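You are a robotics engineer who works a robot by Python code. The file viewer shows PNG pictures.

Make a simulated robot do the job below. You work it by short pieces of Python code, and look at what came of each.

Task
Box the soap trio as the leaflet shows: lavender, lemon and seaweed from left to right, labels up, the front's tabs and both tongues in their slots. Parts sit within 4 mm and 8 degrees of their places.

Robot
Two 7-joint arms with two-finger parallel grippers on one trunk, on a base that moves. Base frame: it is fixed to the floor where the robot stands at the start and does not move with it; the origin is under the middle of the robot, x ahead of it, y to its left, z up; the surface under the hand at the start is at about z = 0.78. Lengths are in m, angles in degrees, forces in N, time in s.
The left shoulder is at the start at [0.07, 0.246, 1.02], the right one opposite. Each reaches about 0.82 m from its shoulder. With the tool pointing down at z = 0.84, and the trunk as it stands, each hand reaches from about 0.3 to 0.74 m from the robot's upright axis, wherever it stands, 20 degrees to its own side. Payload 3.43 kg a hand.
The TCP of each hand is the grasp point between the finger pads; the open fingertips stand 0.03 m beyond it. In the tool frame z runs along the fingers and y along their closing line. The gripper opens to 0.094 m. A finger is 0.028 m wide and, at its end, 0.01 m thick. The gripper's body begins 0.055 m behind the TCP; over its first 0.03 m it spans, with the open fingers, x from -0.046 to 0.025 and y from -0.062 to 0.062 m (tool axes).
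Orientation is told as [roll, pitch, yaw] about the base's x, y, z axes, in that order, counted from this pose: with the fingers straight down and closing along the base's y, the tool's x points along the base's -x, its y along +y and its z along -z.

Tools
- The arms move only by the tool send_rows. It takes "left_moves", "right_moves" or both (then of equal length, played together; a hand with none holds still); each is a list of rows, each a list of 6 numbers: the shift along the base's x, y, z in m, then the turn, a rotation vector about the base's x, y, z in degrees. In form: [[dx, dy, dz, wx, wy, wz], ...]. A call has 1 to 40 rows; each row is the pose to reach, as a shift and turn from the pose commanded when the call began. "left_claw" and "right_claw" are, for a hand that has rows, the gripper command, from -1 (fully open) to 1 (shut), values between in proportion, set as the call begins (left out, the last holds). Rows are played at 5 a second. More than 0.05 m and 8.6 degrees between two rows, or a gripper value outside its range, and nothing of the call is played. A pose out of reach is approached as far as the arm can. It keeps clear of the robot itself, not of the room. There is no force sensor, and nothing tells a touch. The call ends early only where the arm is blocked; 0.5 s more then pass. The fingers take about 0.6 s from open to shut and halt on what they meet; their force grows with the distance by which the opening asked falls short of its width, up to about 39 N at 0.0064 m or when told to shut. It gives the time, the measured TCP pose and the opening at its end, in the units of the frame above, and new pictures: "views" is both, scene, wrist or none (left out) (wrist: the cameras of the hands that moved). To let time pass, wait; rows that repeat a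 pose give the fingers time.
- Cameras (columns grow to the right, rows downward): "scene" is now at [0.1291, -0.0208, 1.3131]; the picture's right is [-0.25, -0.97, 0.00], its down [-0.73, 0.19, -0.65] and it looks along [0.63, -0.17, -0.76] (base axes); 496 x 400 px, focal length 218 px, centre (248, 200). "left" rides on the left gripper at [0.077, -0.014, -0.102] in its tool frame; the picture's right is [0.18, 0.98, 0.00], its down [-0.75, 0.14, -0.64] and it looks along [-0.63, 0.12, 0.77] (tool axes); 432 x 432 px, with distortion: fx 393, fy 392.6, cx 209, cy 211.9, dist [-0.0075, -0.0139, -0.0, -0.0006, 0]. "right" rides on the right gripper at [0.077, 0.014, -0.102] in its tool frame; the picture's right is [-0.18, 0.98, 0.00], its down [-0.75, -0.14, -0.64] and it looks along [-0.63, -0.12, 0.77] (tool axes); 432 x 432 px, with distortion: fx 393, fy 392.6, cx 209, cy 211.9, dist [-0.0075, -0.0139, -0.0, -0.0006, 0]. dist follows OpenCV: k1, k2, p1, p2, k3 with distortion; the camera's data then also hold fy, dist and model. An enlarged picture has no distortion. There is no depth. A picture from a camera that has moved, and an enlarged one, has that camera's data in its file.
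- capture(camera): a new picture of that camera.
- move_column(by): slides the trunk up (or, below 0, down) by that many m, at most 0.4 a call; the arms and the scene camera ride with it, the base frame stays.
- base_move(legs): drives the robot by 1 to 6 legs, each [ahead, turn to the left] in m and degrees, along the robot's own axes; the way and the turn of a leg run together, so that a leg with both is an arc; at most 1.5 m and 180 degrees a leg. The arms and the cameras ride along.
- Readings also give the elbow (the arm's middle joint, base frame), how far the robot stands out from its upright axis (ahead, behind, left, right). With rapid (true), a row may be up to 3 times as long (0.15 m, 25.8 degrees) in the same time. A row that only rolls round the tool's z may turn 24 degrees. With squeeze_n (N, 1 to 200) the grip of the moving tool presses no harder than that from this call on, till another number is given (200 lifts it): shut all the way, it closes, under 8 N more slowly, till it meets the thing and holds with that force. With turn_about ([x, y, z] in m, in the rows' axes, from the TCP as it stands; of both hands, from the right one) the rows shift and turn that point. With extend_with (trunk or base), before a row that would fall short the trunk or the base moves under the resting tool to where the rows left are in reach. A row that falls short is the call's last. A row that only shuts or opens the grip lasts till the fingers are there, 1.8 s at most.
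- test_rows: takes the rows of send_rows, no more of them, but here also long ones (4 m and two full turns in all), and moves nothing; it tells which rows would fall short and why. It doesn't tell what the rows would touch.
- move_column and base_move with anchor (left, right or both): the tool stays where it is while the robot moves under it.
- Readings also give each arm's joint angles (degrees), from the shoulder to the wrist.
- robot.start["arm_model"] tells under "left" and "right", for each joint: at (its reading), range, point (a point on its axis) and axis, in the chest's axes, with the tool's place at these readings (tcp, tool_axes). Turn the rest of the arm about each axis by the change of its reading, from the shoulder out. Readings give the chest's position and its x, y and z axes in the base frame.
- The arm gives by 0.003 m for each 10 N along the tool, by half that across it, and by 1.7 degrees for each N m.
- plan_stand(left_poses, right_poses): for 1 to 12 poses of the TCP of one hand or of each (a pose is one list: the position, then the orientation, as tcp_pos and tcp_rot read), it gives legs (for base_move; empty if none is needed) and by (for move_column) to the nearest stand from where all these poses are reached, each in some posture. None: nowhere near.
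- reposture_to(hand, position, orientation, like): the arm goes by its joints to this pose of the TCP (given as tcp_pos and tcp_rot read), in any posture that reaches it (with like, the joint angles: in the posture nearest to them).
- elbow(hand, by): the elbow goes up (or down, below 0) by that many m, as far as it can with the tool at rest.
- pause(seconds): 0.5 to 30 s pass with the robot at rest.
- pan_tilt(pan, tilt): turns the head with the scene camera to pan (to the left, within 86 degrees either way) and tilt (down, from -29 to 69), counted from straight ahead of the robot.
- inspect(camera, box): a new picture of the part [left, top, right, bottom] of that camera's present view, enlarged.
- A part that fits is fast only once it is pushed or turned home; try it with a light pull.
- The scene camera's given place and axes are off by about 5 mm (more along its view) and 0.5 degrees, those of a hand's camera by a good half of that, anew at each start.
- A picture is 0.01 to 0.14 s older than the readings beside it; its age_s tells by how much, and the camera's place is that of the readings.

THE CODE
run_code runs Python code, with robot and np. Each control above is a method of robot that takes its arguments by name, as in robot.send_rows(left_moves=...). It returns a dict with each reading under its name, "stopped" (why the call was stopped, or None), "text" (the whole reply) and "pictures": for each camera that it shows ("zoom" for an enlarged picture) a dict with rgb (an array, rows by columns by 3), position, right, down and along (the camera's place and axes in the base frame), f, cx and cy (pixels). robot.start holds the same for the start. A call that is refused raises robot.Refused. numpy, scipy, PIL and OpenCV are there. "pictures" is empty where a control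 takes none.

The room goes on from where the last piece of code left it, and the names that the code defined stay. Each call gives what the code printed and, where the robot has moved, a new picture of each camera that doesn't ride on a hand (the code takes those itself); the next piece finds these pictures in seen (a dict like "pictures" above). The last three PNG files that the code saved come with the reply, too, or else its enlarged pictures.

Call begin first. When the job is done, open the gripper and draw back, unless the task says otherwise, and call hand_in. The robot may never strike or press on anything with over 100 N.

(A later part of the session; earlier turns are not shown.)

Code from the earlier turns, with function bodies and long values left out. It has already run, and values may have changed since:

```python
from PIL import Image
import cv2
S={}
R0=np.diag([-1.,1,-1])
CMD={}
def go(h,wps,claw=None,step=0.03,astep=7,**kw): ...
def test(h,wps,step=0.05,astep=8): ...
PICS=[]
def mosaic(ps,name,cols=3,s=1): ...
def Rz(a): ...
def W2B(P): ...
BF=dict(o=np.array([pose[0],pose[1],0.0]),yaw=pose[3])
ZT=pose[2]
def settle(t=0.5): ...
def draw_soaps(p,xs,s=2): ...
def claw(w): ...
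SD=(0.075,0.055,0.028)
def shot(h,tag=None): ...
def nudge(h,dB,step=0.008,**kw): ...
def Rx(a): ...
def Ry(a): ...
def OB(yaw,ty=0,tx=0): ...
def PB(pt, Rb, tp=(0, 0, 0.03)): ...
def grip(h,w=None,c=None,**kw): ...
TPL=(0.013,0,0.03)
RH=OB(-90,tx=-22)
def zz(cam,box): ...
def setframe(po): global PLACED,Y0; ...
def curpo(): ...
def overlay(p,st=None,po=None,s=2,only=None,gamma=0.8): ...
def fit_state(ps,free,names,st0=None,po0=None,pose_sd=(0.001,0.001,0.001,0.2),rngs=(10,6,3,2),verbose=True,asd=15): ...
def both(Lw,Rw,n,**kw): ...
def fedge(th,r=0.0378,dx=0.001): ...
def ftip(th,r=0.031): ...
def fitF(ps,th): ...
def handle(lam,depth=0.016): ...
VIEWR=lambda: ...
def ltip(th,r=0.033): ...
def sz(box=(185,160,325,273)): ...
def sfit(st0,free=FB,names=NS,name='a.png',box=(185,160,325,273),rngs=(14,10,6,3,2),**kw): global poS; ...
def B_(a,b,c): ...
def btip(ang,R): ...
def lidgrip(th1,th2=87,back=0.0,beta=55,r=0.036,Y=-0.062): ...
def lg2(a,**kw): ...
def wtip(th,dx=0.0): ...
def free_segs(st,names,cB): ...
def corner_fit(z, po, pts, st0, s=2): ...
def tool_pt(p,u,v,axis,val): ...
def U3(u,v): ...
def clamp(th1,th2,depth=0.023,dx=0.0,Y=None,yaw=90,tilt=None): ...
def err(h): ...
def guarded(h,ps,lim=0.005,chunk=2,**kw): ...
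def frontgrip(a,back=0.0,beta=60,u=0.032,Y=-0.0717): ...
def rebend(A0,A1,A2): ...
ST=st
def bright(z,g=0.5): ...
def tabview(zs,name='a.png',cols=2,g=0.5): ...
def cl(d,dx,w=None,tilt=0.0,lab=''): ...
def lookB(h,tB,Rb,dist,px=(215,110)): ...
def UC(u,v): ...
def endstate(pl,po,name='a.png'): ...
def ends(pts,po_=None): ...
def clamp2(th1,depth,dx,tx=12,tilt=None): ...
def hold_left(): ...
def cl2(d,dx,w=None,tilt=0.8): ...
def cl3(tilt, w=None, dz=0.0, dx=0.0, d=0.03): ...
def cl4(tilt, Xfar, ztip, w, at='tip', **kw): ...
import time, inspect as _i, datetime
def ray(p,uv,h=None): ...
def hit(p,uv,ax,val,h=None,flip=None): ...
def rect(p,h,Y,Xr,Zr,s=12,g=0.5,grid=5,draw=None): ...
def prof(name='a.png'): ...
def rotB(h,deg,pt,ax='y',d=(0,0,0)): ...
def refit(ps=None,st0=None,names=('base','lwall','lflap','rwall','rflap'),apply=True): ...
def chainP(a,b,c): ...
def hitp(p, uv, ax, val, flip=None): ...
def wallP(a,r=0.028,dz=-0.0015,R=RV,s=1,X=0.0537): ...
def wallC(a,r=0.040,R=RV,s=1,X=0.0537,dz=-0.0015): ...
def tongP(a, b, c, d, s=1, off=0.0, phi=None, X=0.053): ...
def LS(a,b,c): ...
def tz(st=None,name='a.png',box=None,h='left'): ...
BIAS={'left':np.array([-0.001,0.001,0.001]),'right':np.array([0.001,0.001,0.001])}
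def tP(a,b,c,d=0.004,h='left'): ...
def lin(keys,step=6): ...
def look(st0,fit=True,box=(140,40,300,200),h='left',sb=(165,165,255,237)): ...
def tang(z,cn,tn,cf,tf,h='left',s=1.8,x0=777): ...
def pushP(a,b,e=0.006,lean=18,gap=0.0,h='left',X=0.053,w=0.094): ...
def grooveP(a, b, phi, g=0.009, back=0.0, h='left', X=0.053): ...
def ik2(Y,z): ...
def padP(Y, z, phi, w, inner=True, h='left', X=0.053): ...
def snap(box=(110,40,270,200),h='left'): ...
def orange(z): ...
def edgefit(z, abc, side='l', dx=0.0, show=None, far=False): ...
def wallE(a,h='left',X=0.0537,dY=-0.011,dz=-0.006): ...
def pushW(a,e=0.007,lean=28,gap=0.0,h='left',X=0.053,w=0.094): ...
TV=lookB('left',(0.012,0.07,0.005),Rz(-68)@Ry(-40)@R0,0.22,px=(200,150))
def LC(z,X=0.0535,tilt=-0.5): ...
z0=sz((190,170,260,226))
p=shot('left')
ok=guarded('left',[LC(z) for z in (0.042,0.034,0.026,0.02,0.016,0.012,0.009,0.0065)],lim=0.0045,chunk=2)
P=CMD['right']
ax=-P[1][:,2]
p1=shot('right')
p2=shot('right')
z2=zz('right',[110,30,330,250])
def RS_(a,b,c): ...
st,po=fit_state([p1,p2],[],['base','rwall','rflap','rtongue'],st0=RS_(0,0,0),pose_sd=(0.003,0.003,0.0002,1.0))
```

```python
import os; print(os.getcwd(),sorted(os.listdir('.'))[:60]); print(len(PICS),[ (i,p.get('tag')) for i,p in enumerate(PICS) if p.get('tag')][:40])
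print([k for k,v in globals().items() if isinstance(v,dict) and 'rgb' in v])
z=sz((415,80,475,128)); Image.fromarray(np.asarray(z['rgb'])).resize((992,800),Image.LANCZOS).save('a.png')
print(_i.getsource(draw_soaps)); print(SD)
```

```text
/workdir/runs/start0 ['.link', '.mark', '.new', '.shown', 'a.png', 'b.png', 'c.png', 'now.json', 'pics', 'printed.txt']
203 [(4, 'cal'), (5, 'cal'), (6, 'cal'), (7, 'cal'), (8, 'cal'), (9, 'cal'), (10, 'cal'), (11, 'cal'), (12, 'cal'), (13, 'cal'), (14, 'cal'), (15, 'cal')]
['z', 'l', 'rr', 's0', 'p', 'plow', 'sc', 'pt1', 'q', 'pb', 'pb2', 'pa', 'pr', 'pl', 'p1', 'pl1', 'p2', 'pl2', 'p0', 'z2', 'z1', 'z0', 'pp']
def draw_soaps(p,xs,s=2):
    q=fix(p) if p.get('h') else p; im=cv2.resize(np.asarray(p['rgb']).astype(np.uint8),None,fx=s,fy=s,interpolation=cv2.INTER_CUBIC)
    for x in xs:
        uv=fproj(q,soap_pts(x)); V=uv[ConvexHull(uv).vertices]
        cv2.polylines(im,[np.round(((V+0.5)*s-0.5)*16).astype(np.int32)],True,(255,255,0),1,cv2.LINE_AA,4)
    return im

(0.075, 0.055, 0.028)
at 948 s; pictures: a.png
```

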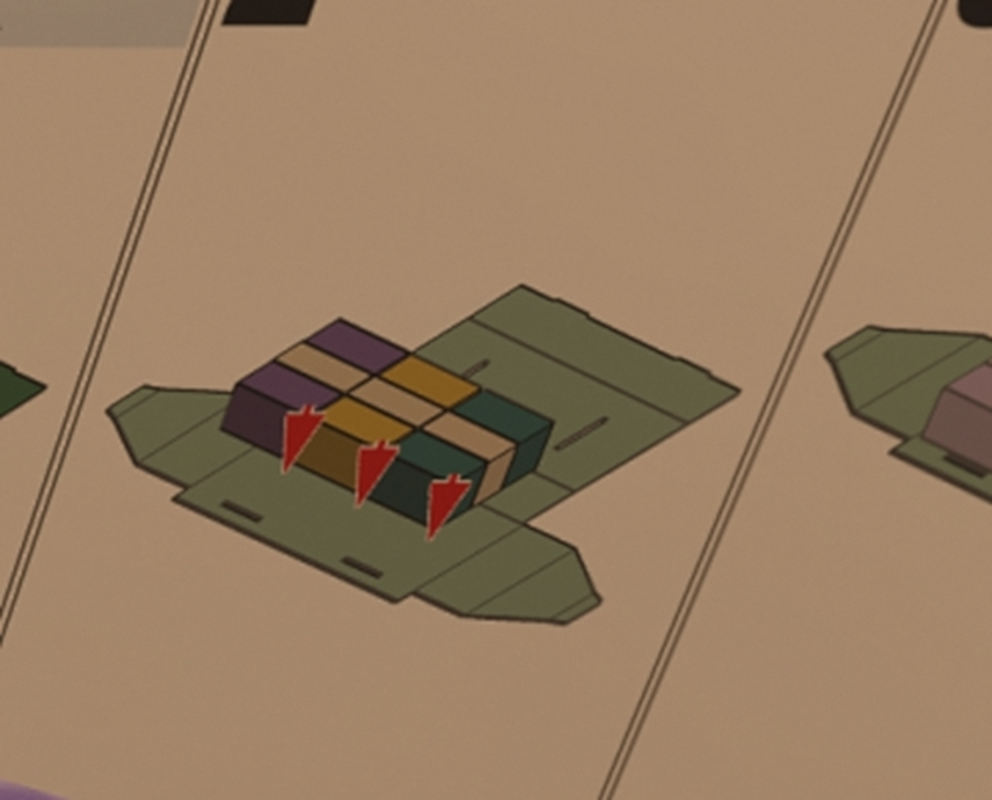

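```python
sc=robot.capture(camera='scene')['pictures']['scene']
print([hit(sc,uv,2,-0.0015) for uv in ((354,178),(420,179))])
for zz_ in (0.1,0.15,0.2,0.25,0.3): print(zz_,hit(sc,(385,54),2,zz_),hit(sc,(440,106),2,zz_*0.7))
mosaic([np.asarray(p['rgb']) for p in PICS[:4]]+[np.asarray(p['rgb']) for p in PICS[16:20]],'a.png',4,0.9)
```

```text
[array([ 191.4, -297. ,   -1.5]), array([ 215.3, -483.8,   -1.5])]
0.1 [ 714.2 -423.7  100. ] [ 464.2 -562.1   70. ]
0.15 [ 594.1 -376.7  150. ] [ 406.6 -520.1  105. ]
0.2 [ 474.  -329.6  200. ] [ 349.1 -478.1  140. ]
0.25 [ 353.9 -282.6  250. ] [ 291.5 -436.1  175. ]
0.3 [ 233.8 -235.5  300. ] [ 234.  -394.1  210. ]
at 948 s; pictures: a.png
```

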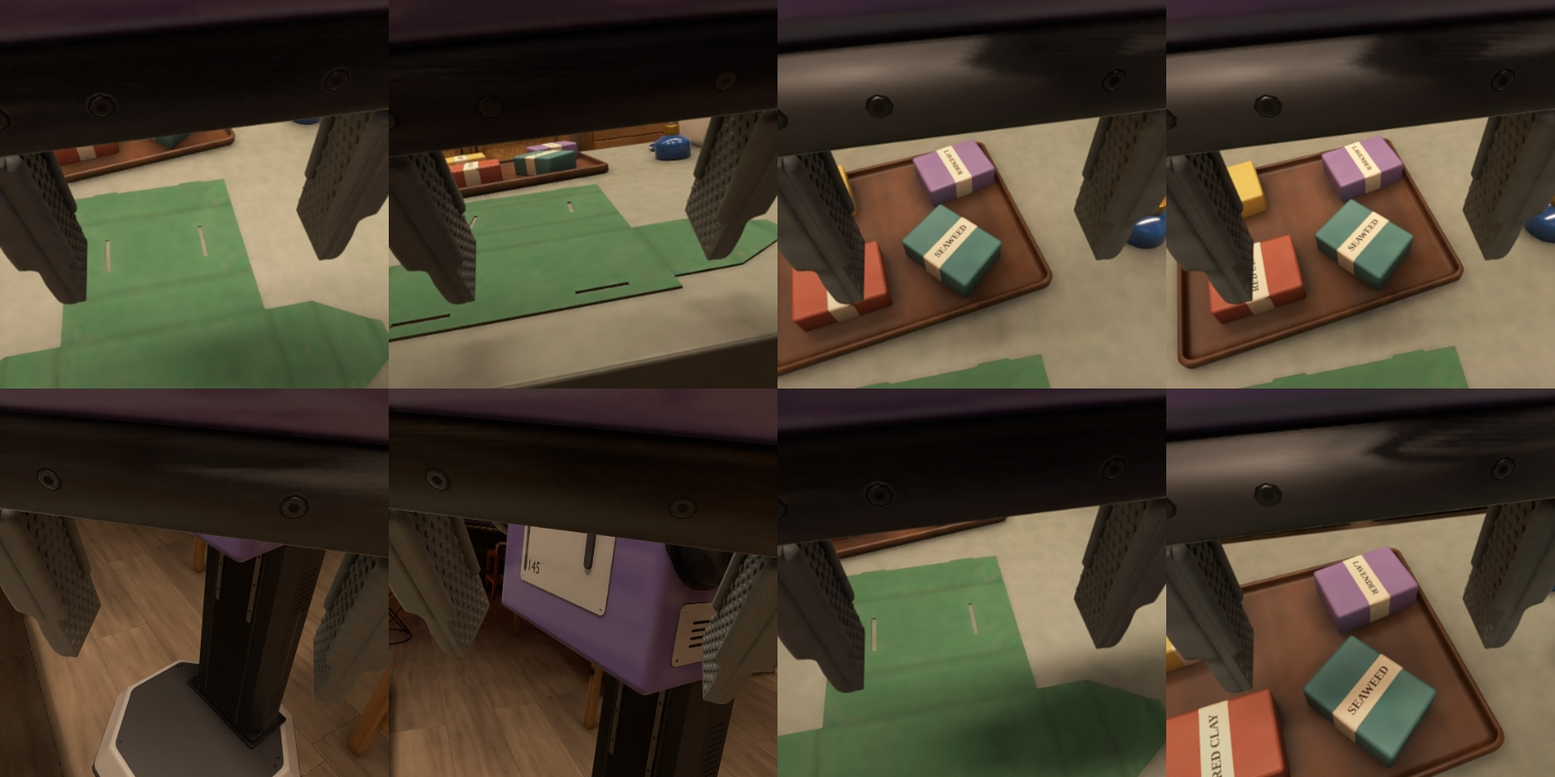

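```python
LV=lookB('right',(0.300,-0.443,0.17),Rz(7)@Ry(-32)@R0,0.29)
Wm=PB((0.04,-0.25,0.16),OB(45,tx=10))
print(W2B(LV[0])-[0,0,ZT]); test('right',[Wm,LV])
go('right',[Wm,LV],quiet=True,step=0.035,astep=8); settle()
p=shot('right'); mosaic([p],'a.png',1,2)
```

```text
[ 0.1765 -0.4537  0.2816]
every row is in reach
at 952 s; pictures: scene, a.png
```

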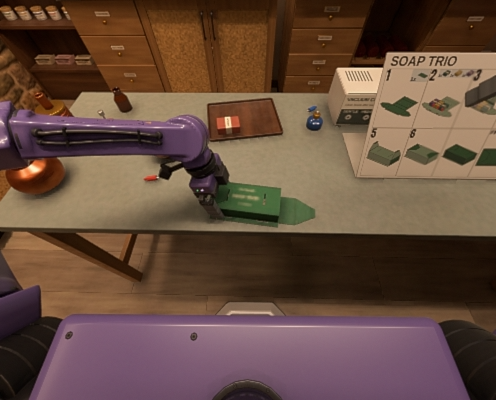

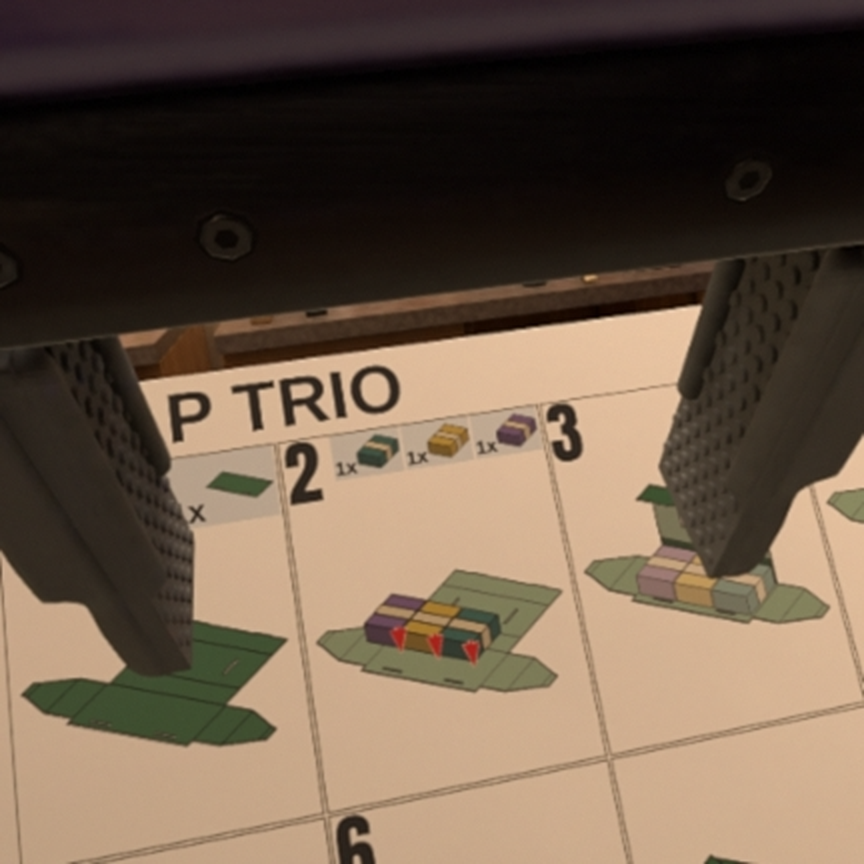

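```python
z=zz('right',[176,74,256,154]); mosaic([z],'a.png',1,2.5)
z2=zz('right',[146,56,278,188]); mosaic([z2],'b.png',1,2.5)
```

```text
at 952 s; pictures: a.png, b.png
```

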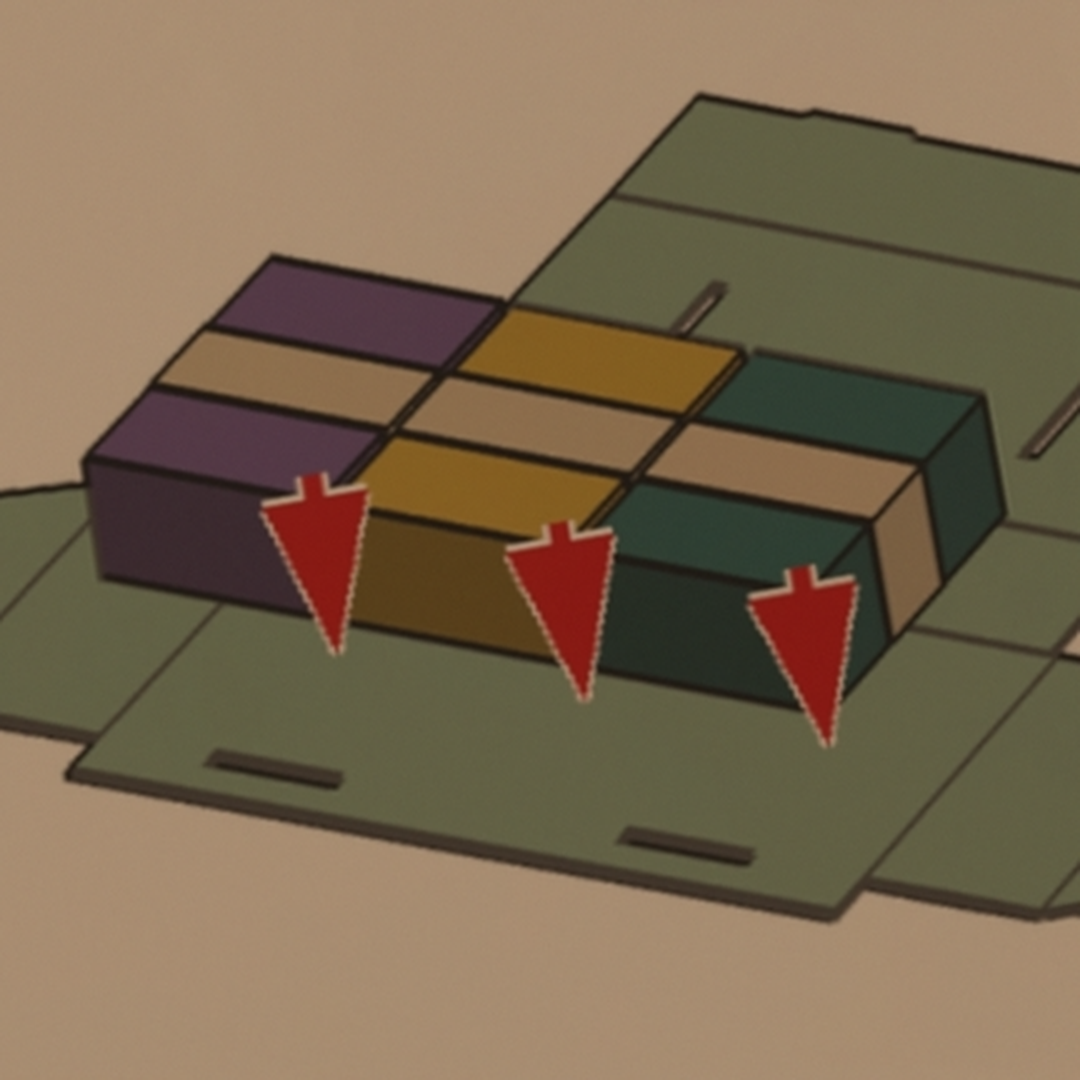

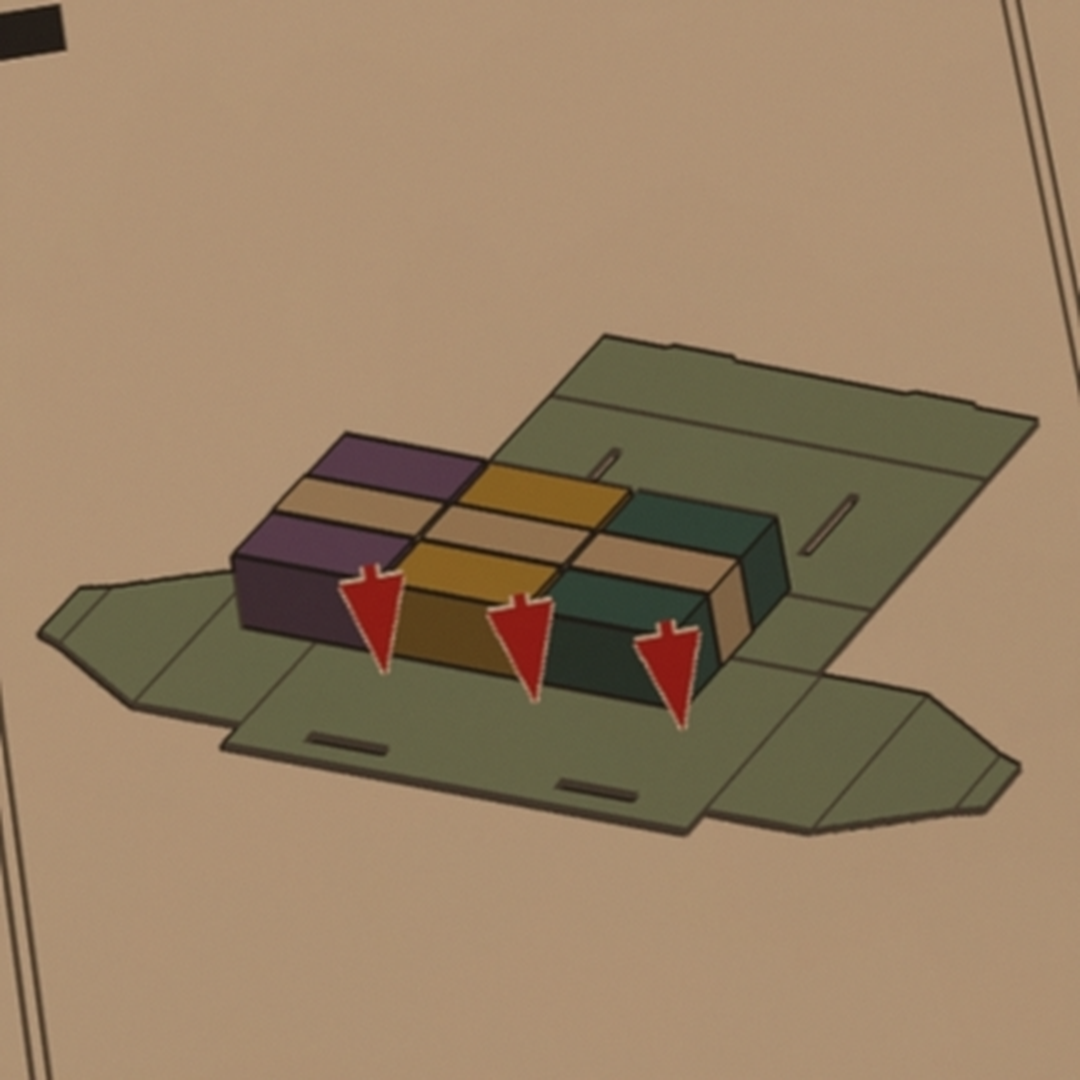

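```python
LV2=lookB('right',(0.245,-0.53,0.06),Rz(7)@Ry(-25)@R0,0.36)
print(W2B(LV2[0])-[0,0,ZT]); go('right',[LV2],quiet=True); settle()
z=zz('right',[60,0,340,280]); mosaic([z],'a.png',1,2.5)
```

```text
[ 0.0821 -0.541   0.2306]
at 954 s; pictures: scene, a.png
```

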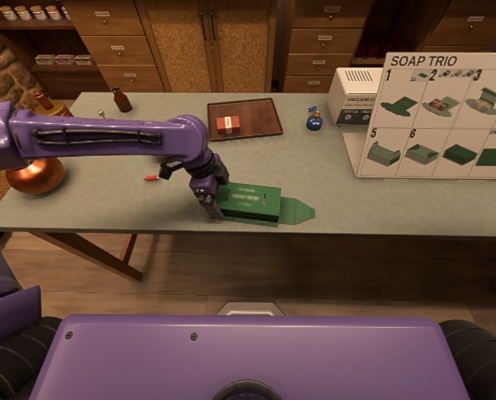

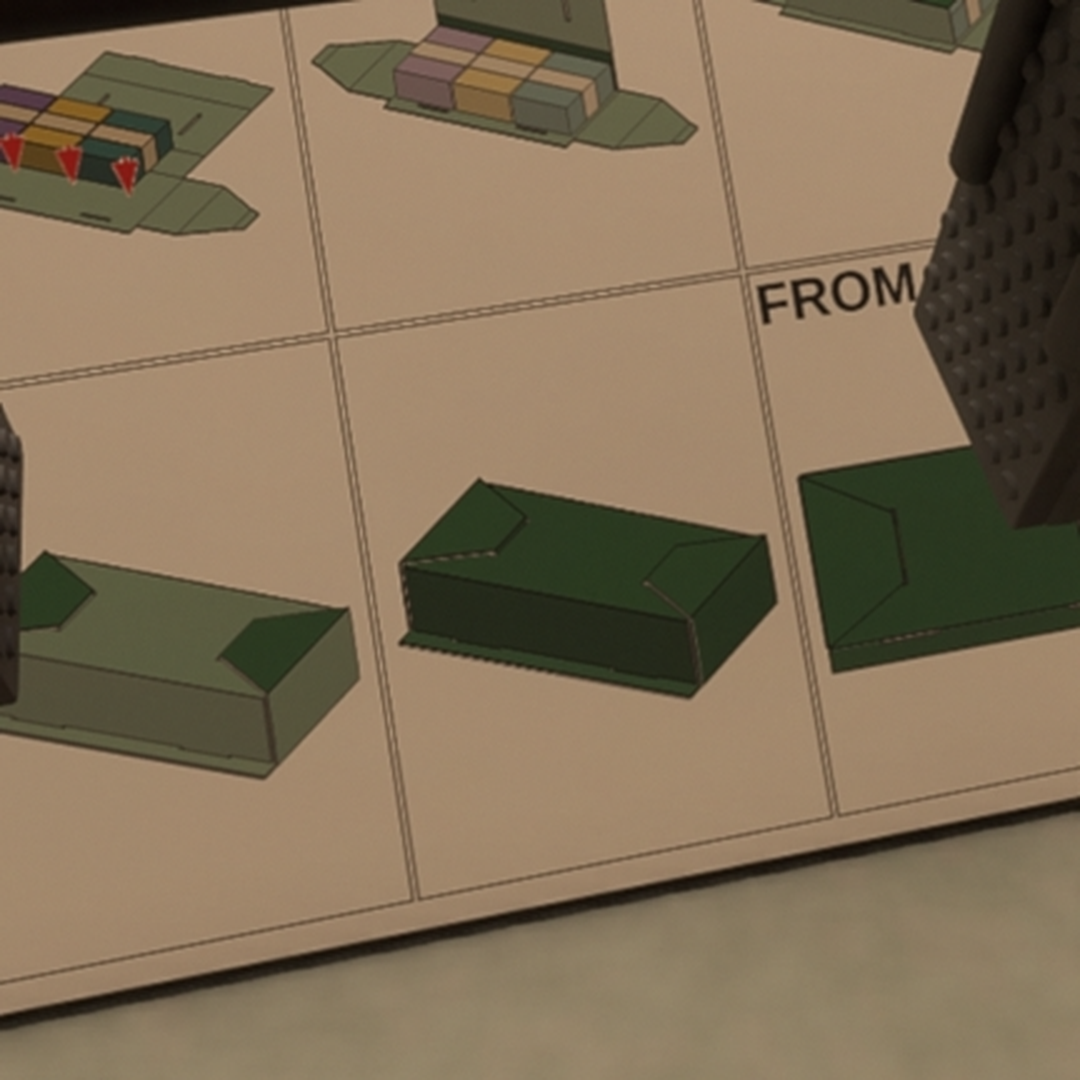

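```python
RVr=OB(90)
go('right',[PB((0.04,-0.28,0.16),OB(30,tx=10)),PB((0.053,-0.15,0.10),OB(75,tx=5)),PB((0.053,-0.125,0.06),RVr)],quiet=True,claw=claw(0.091),step=0.035,astep=8); settle()
BIAS['right']=np.array([0.001,0.001,0.001])
test('right',[PB((0.053,-0.19,0.11),OB(45,tx=25)),tongP(25,0,0,0.04,s=-1,phi=32),tP(25,0,5,h='right'),tP(4,25,65,h='right'),tP(0,0,122,h='right')])
test('right',[PB((0.053,-0.19,0.11),OB(45,tx=25)),pushP(6,20,h='right'),grooveP(29,29,36,0.0015,back=0.04,h='right'),grooveP(4,130,70,0.0015,h='right'),pushW(30,h='right'),pushW(91,lean=16,h='right')])
go('right',[PB((0.052,-0.118,0.012),RVr)],quiet=True,step=0.015); settle(); print(np.round(err('right')*1000,1),S['right_tcp_rot'],S['right_width'])
p=shot('right'); st,po=fit_state([p],[],['base','rwall','rflap'],st0=RS_(0,0,0),pose_sd=(0.002,0.002,0.0002,0.3))
mosaic([overlay(p,RS_(0,0,0),gamma=0.6)],'a.png',1,1)
```

```text
every row is in reach
every row is in reach
[0.5 2.1 0.1] [0.0, 0.2, 73.1] 0.0909
fit {'b': [90, 90, 90], 'l': [89, 90, 95], 'r': [0, 0, 0]} inl 40 / 42 shift [-2.   0.9 -0.6] dyaw 0.03
at 961 s; pictures: scene, a.png
```

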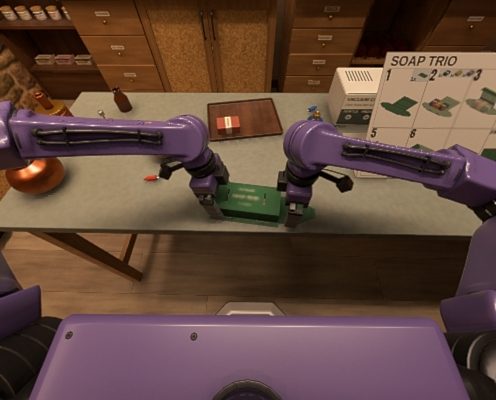

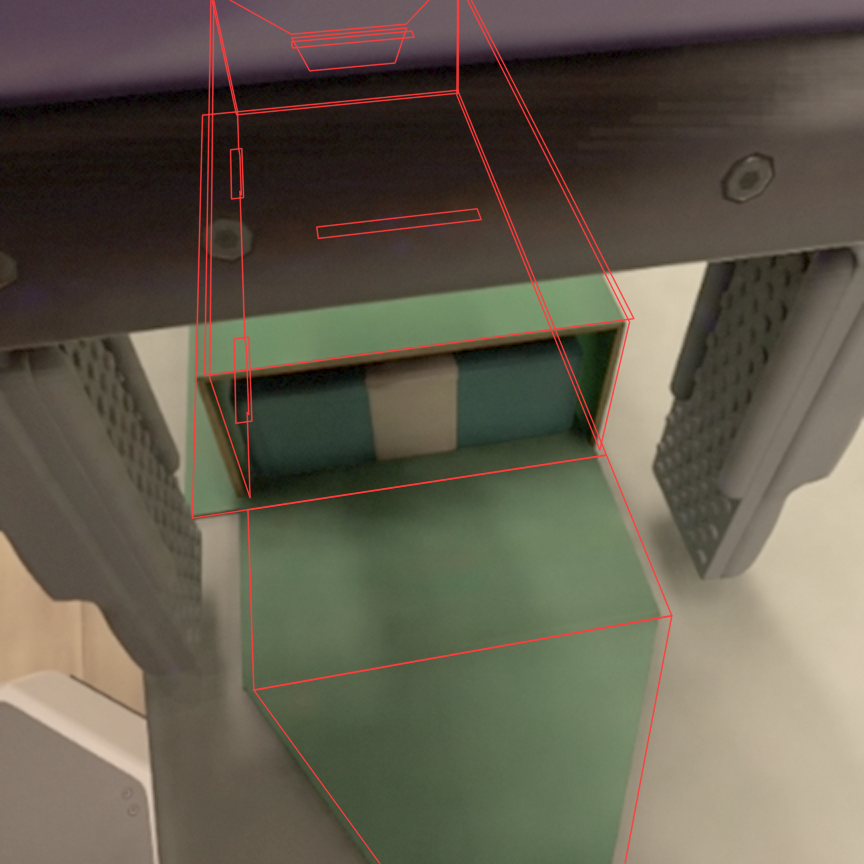

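```python
po=curpo(); po[:3]+=Rz(BF['yaw'])@np.array([-0.0016,0.0005,0]); setframe(po)
for zt in (0.003,0.0005,-0.001,-0.002):
    go('right',[PB((0.0522,-0.118,zt),RVr)],quiet=True,step=0.004); settle(); print(zt,np.round(err('right')*1000,1),S['right_tcp_rot'])
z1=zz('right',[290,60,370,140]); z2=zz('right',[50,100,130,180]); mosaic([bright(z1,0.6),bright(z2,0.6)],'a.png',2,1.5)
```

```text
frame {'o': array([ 0.3958, -0.0424,  0.    ]), 'yaw': np.float64(-17.02071015442297)}
0.003 [1.  1.3 1.1] [0.0, 0.2, 73.1]
0.0005 [1.2 0.3 1.1] [0.0, 0.2, 73.1]
-0.001 [0.6 0.4 1.5] [0.0, 0.2, 73.1]
-0.002 [1.1 1.4 1.1] [0.0, 0.2, 73.1]
at 965 s; pictures: scene, a.png
```

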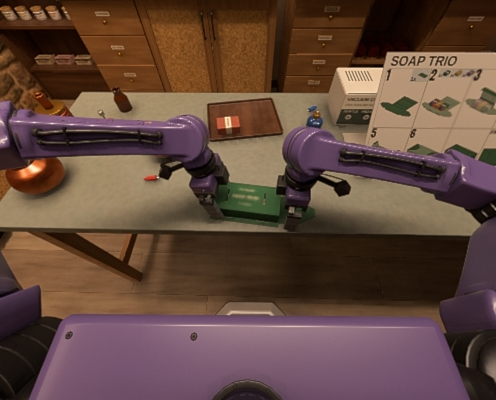

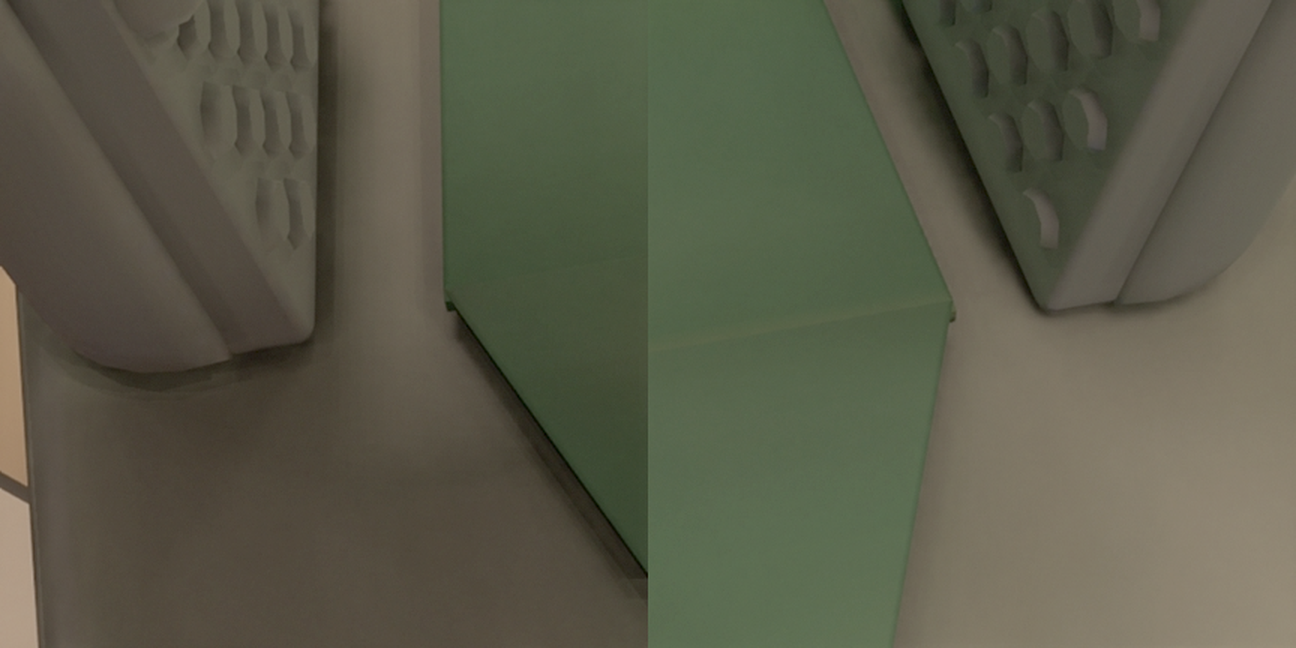

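```python
po=curpo(); po[:3]+=Rz(BF['yaw'])@np.array([0.0009,0,0]); setframe(po)
go('right',[PB((0.0522,-0.118,-0.0035),RVr)],quiet=True,step=0.004); settle(); print(np.round(err('right')*1000,1))
grip('right',w=0.085,quiet=True); settle(); print(S['right_width'])
grip('right',w=0.0795,quiet=True); settle(); print(S['right_width'],np.round(err('right')*1000,1))
def wallCr(a,r=0.041,dz=-0.002): return PB((0.0522,-(0.089+r*np.cos(np.radians(a))-0.012),r*np.sin(np.radians(a))+dz),RVr)
guarded('right',[wallCr(a) for a in (1,3,6,9,13)],lim=0.004,chunk=5); settle(); print(S['right_width'])
p=shot('right'); mosaic([overlay(p,RS_(13,0,0),gamma=0.6)],'a.png',1,1)
z0=sz((245,170,335,242)); Image.fromarray(bright(z0,0.6)).resize((992,800),Image.LANCZOS).save('b.png')
```

```text
frame {'o': array([ 0.3967, -0.0427,  0.    ]), 'yaw': np.float64(-17.02071015442297)}
[0.3 1.5 2.4]
0.0849
0.0811 [0.7 1.5 2.4]
right err [ 0.9  0.6 -3.2] w 0.0811
0.0814
at 971 s; pictures: scene, a.png, b.png
```

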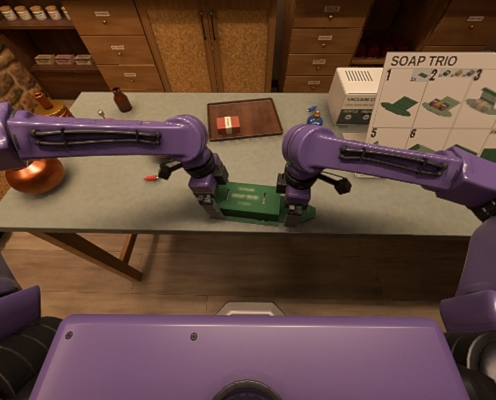

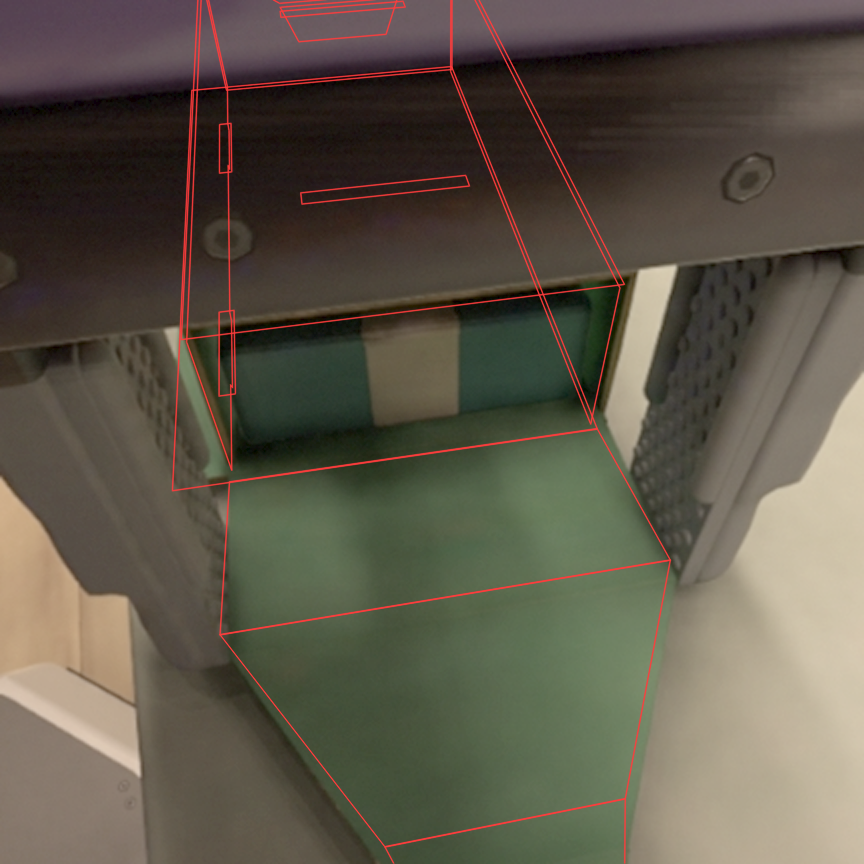

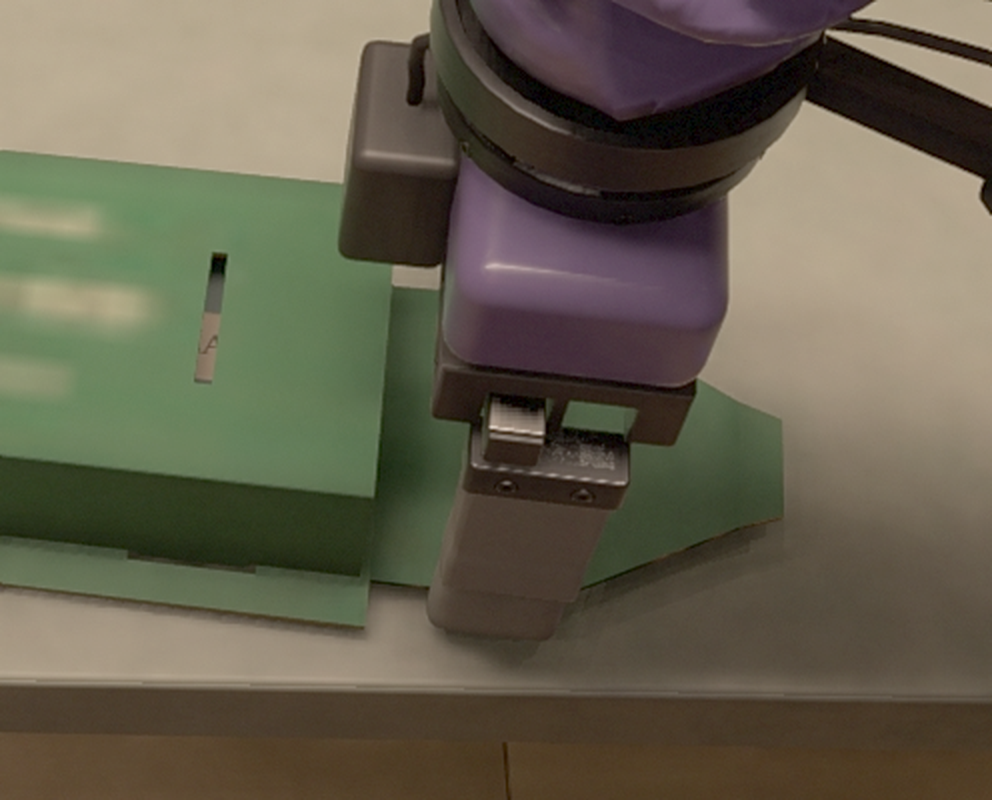

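```python
nudge('left',(0,0,-0.0015),step=0.002,quiet=True); print(np.round(err('left')*1000,1),S['left_tcp_rot'])
guarded('right',[wallCr(a) for a in (16,20,24,28)],lim=0.005,chunk=2); settle(); print(S['right_width'],np.round(err('right')*1000,1))
p=shot('right'); st,po=fit_state([p],[('r',0)],['base','rwall','rflap'],st0=RS_(22,0,0),pose_sd=(0.001,0.001,0.003,0.3))
mosaic([overlay(p,st,po,gamma=0.6)],'a.png',1,1)
z0=sz((245,170,335,242)); Image.fromarray(bright(z0,0.6)).resize((992,800),Image.LANCZOS).save('b.png')
```

```text
[-0.8  1.4  7.8] [0.8, -12.5, -106.9]
right err [ 0.5  0.5 -0.9] w 0.081
0.0808 [ 0.4  0.7 -0.7]
fit {'b': [90, 90, 90], 'l': [89, 90, 95], 'r': [26.7, 0.0, 0.0]} inl 26 / 26 shift [-0.5 -1.6  0.3] dyaw 0.21
at 973 s; pictures: scene, a.png, b.png
```

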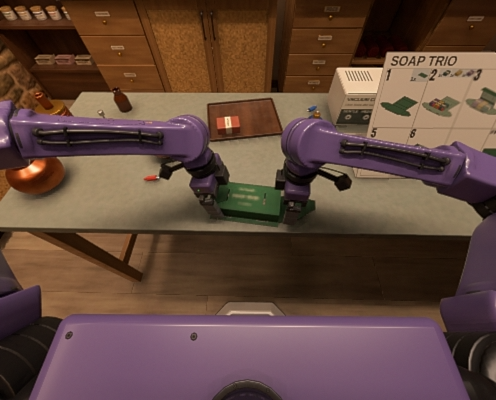

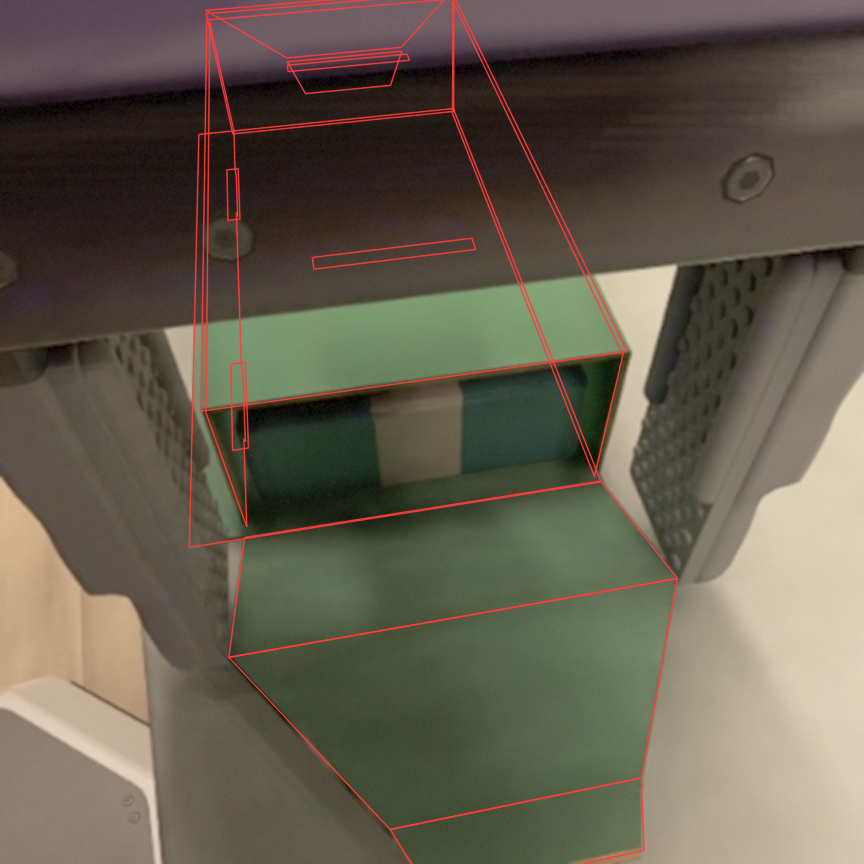

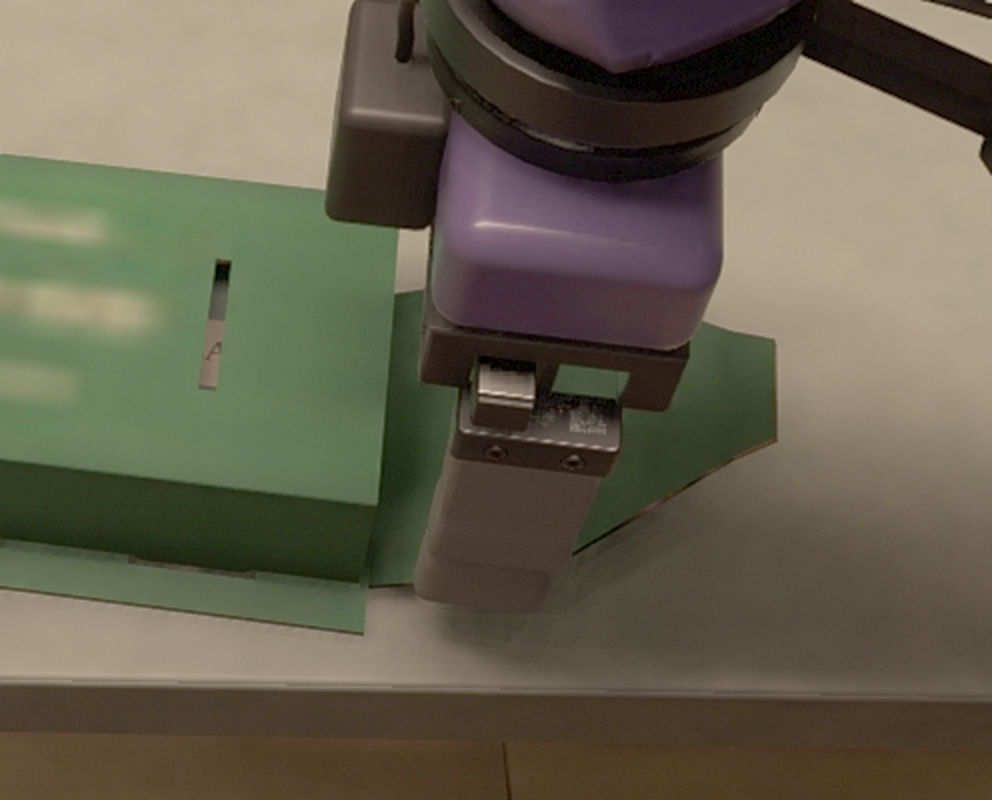

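```python
guarded('right',[wallCr(a) for a in (32,36,40,44,48)],lim=0.005,chunk=3); settle(5); print(S['right_width'])
grip('right',w=0.092,quiet=True); settle(); nudge('right',(0,-0.005,0.07),step=0.025,quiet=True)
go('right',[PB((0.053,-0.16,0.12),OB(70,tx=10)),PB((0.053,-0.19,0.11),OB(45,tx=25))],quiet=True,claw=claw(0.03))
go('right',[PB((0.053,-0.20,0.11),OB(0,tx=45)),tongP(28,0,0,0.04,s=-1,phi=36)],quiet=True); settle(); print(S.get('right_elbow'),np.round(err('right')*1000,1))
p=shot('right'); st,po=fit_state([p],[('r',0),('r',1)],['rwall','rflap','rtongue','base'],st0=RS_(27,0,0),pose_sd=(0.001,0.001,0.0005,0.1))
mosaic([overlay(p,st,po,gamma=0.6),cv2.resize(bright(p,0.6),None,fx=2,fy=2)],'a.png',2,0.9)
```

```text
right err [1.3 1.1 0.1] w 0.0812
0.0812
[0.0296, -0.5484, 0.9914] [1.5 1.2 1. ]
fit {'b': [90, 90, 90], 'l': [89, 90, 95], 'r': [29.3, 0.2, 0.0]} inl 27 / 27 shift [ 0.2 -1.3 -0.3] dyaw 0.01
at 988 s; pictures: scene, a.png
```

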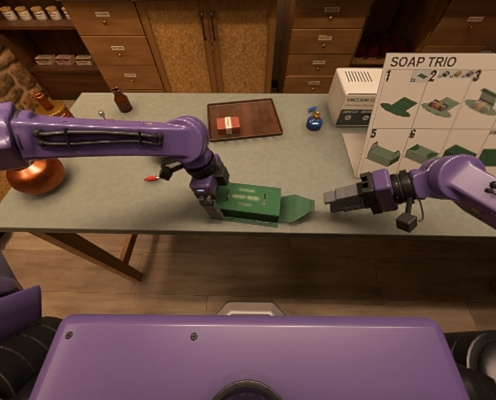

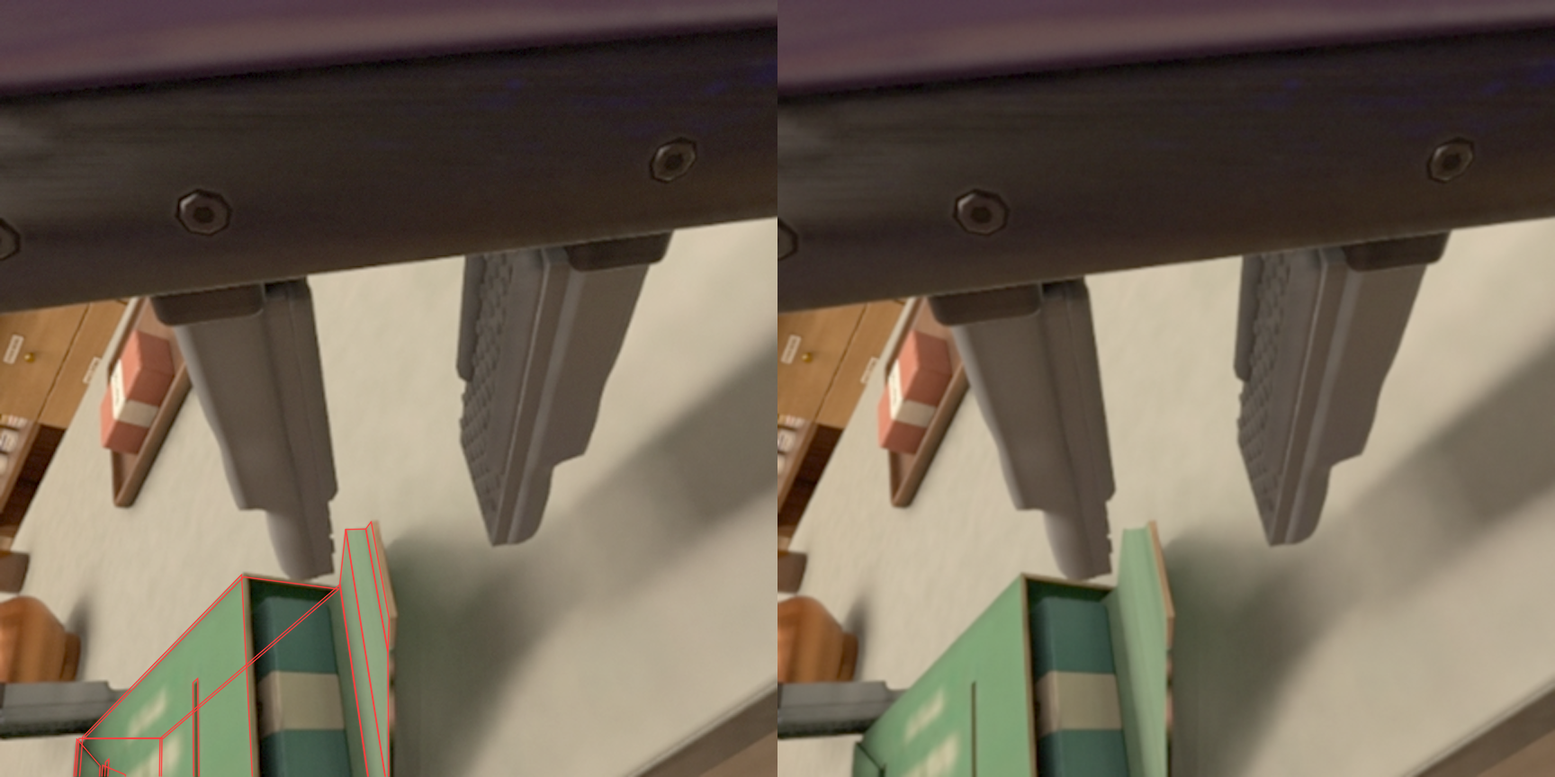

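```python
po=curpo(); po[:3]+=Rz(BF['yaw'])@np.array([0,-0.0013,0]); setframe(po); ST['r']=[29.3,0,0]
def tR(a,b,c,d=0.0045): return tP(a,b,c,d=d,h='right')
go('right',[tR(29.4,0,4,0.02)],quiet=True,step=0.015,claw=claw(0.016))
go('right',[tR(29.4,0,4)],quiet=True,step=0.008); settle(); print(np.round(err('right')*1000,1),S['right_width'])
RB=(118,40,278,200); z1=snap(RB,'right')
grip('right',c=1,squeeze_n=30,quiet=True); settle(); print(S['right_width'],np.round(err('right')*1000,1))
z2=snap(RB,'right'); mosaic([bright(z1,0.6),bright(z2,0.6)],'a.png',2,1.8)
z0=sz((280,185,330,225)); Image.fromarray(bright(z0,0.6)).resize((992,800),Image.LANCZOS).save('b.png')
```

```text
frame {'o': array([ 0.3963, -0.0439,  0.    ]), 'yaw': np.float64(-17.02071015442297)}
[1.2 1.3 0.3] 0.0166
0.001 [0.7 1.2 0.8]
at 992 s; pictures: scene, a.png, b.png
```

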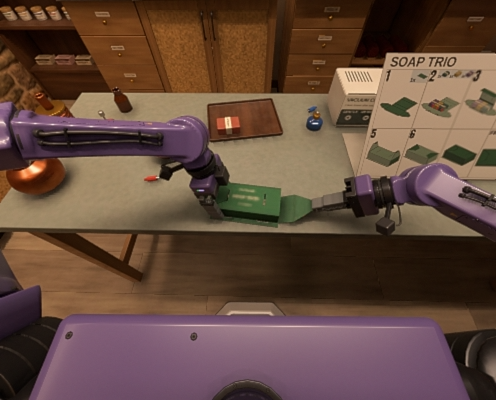

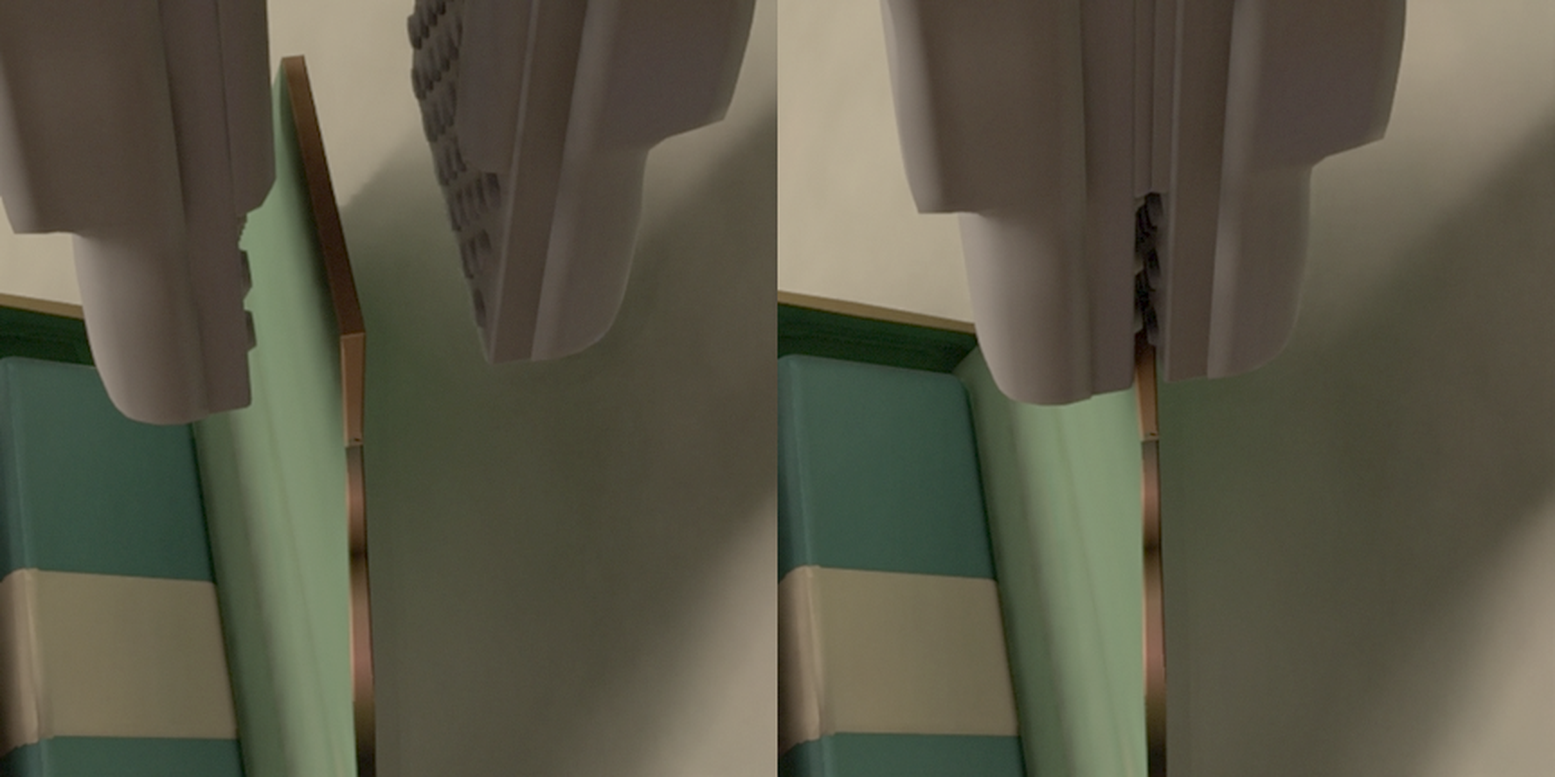

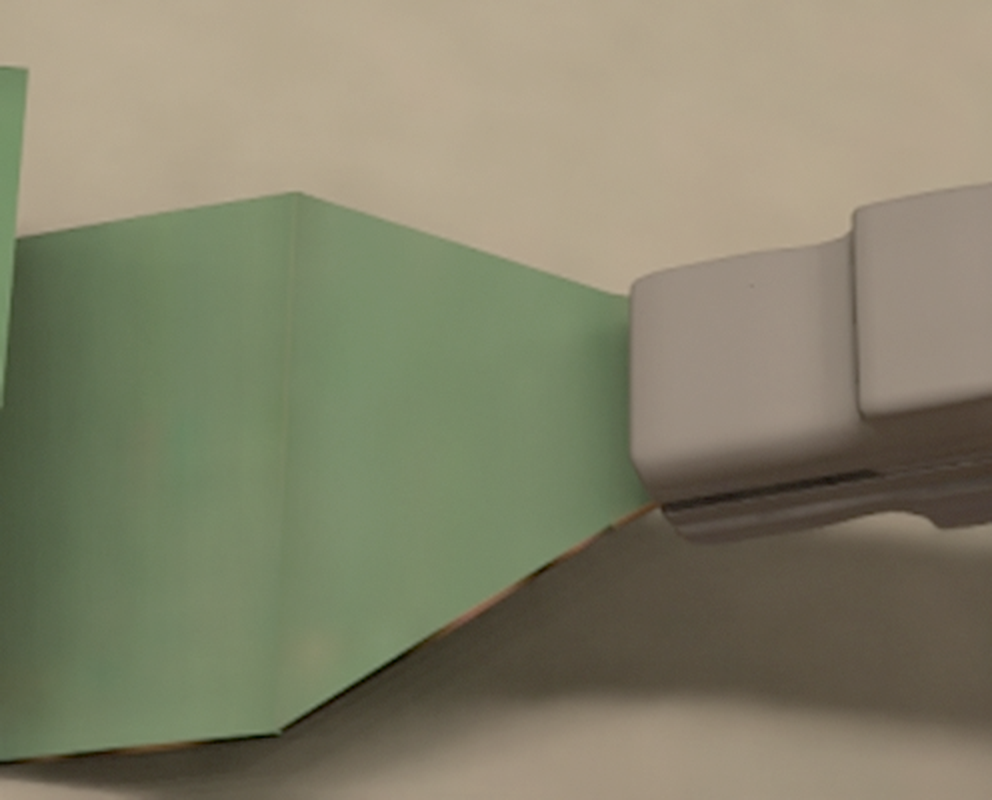

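```python
grip('right',w=0.008,quiet=True,squeeze_n=200); go('right',[tR(29.4,0,4,0.0032)],quiet=True); settle()
grip('right',c=1,squeeze_n=30,quiet=True); settle(); print(S['right_width'],np.round(err('right')*1000,1)); z1=snap(RB,'right')
keys=lin([(29.4,0,4),(24,16,8),(15,26,28),(6,28,55),(3,20,75),(2,14,86)],step=6); ds_=np.linspace(0.0032,0.0036,len(keys))
guarded('right',[tR(*k,d=d) for k,d in zip(keys,ds_)],lim=0.005,chunk=3); settle()
z2=snap(RB,'right'); x,im=edgefit(z2,(2,14,86),side='r'); mosaic([bright(z1,0.6),im],'a.png',2,1.8)
z0=sz((255,170,335,234)); Image.fromarray(bright(z0,0.6)).resize((992,800),Image.LANCZOS).save('b.png')
```

```text
0.0007 [0.6 0.9 0.7]
right err [ 0.9  0.2 -0.5] w 0.0007
C [171.6  10.7] f 7.9 t 100.4  C-angle 92.4  A~7.8 745 650
at 1002 s; pictures: scene, a.png, b.png
```

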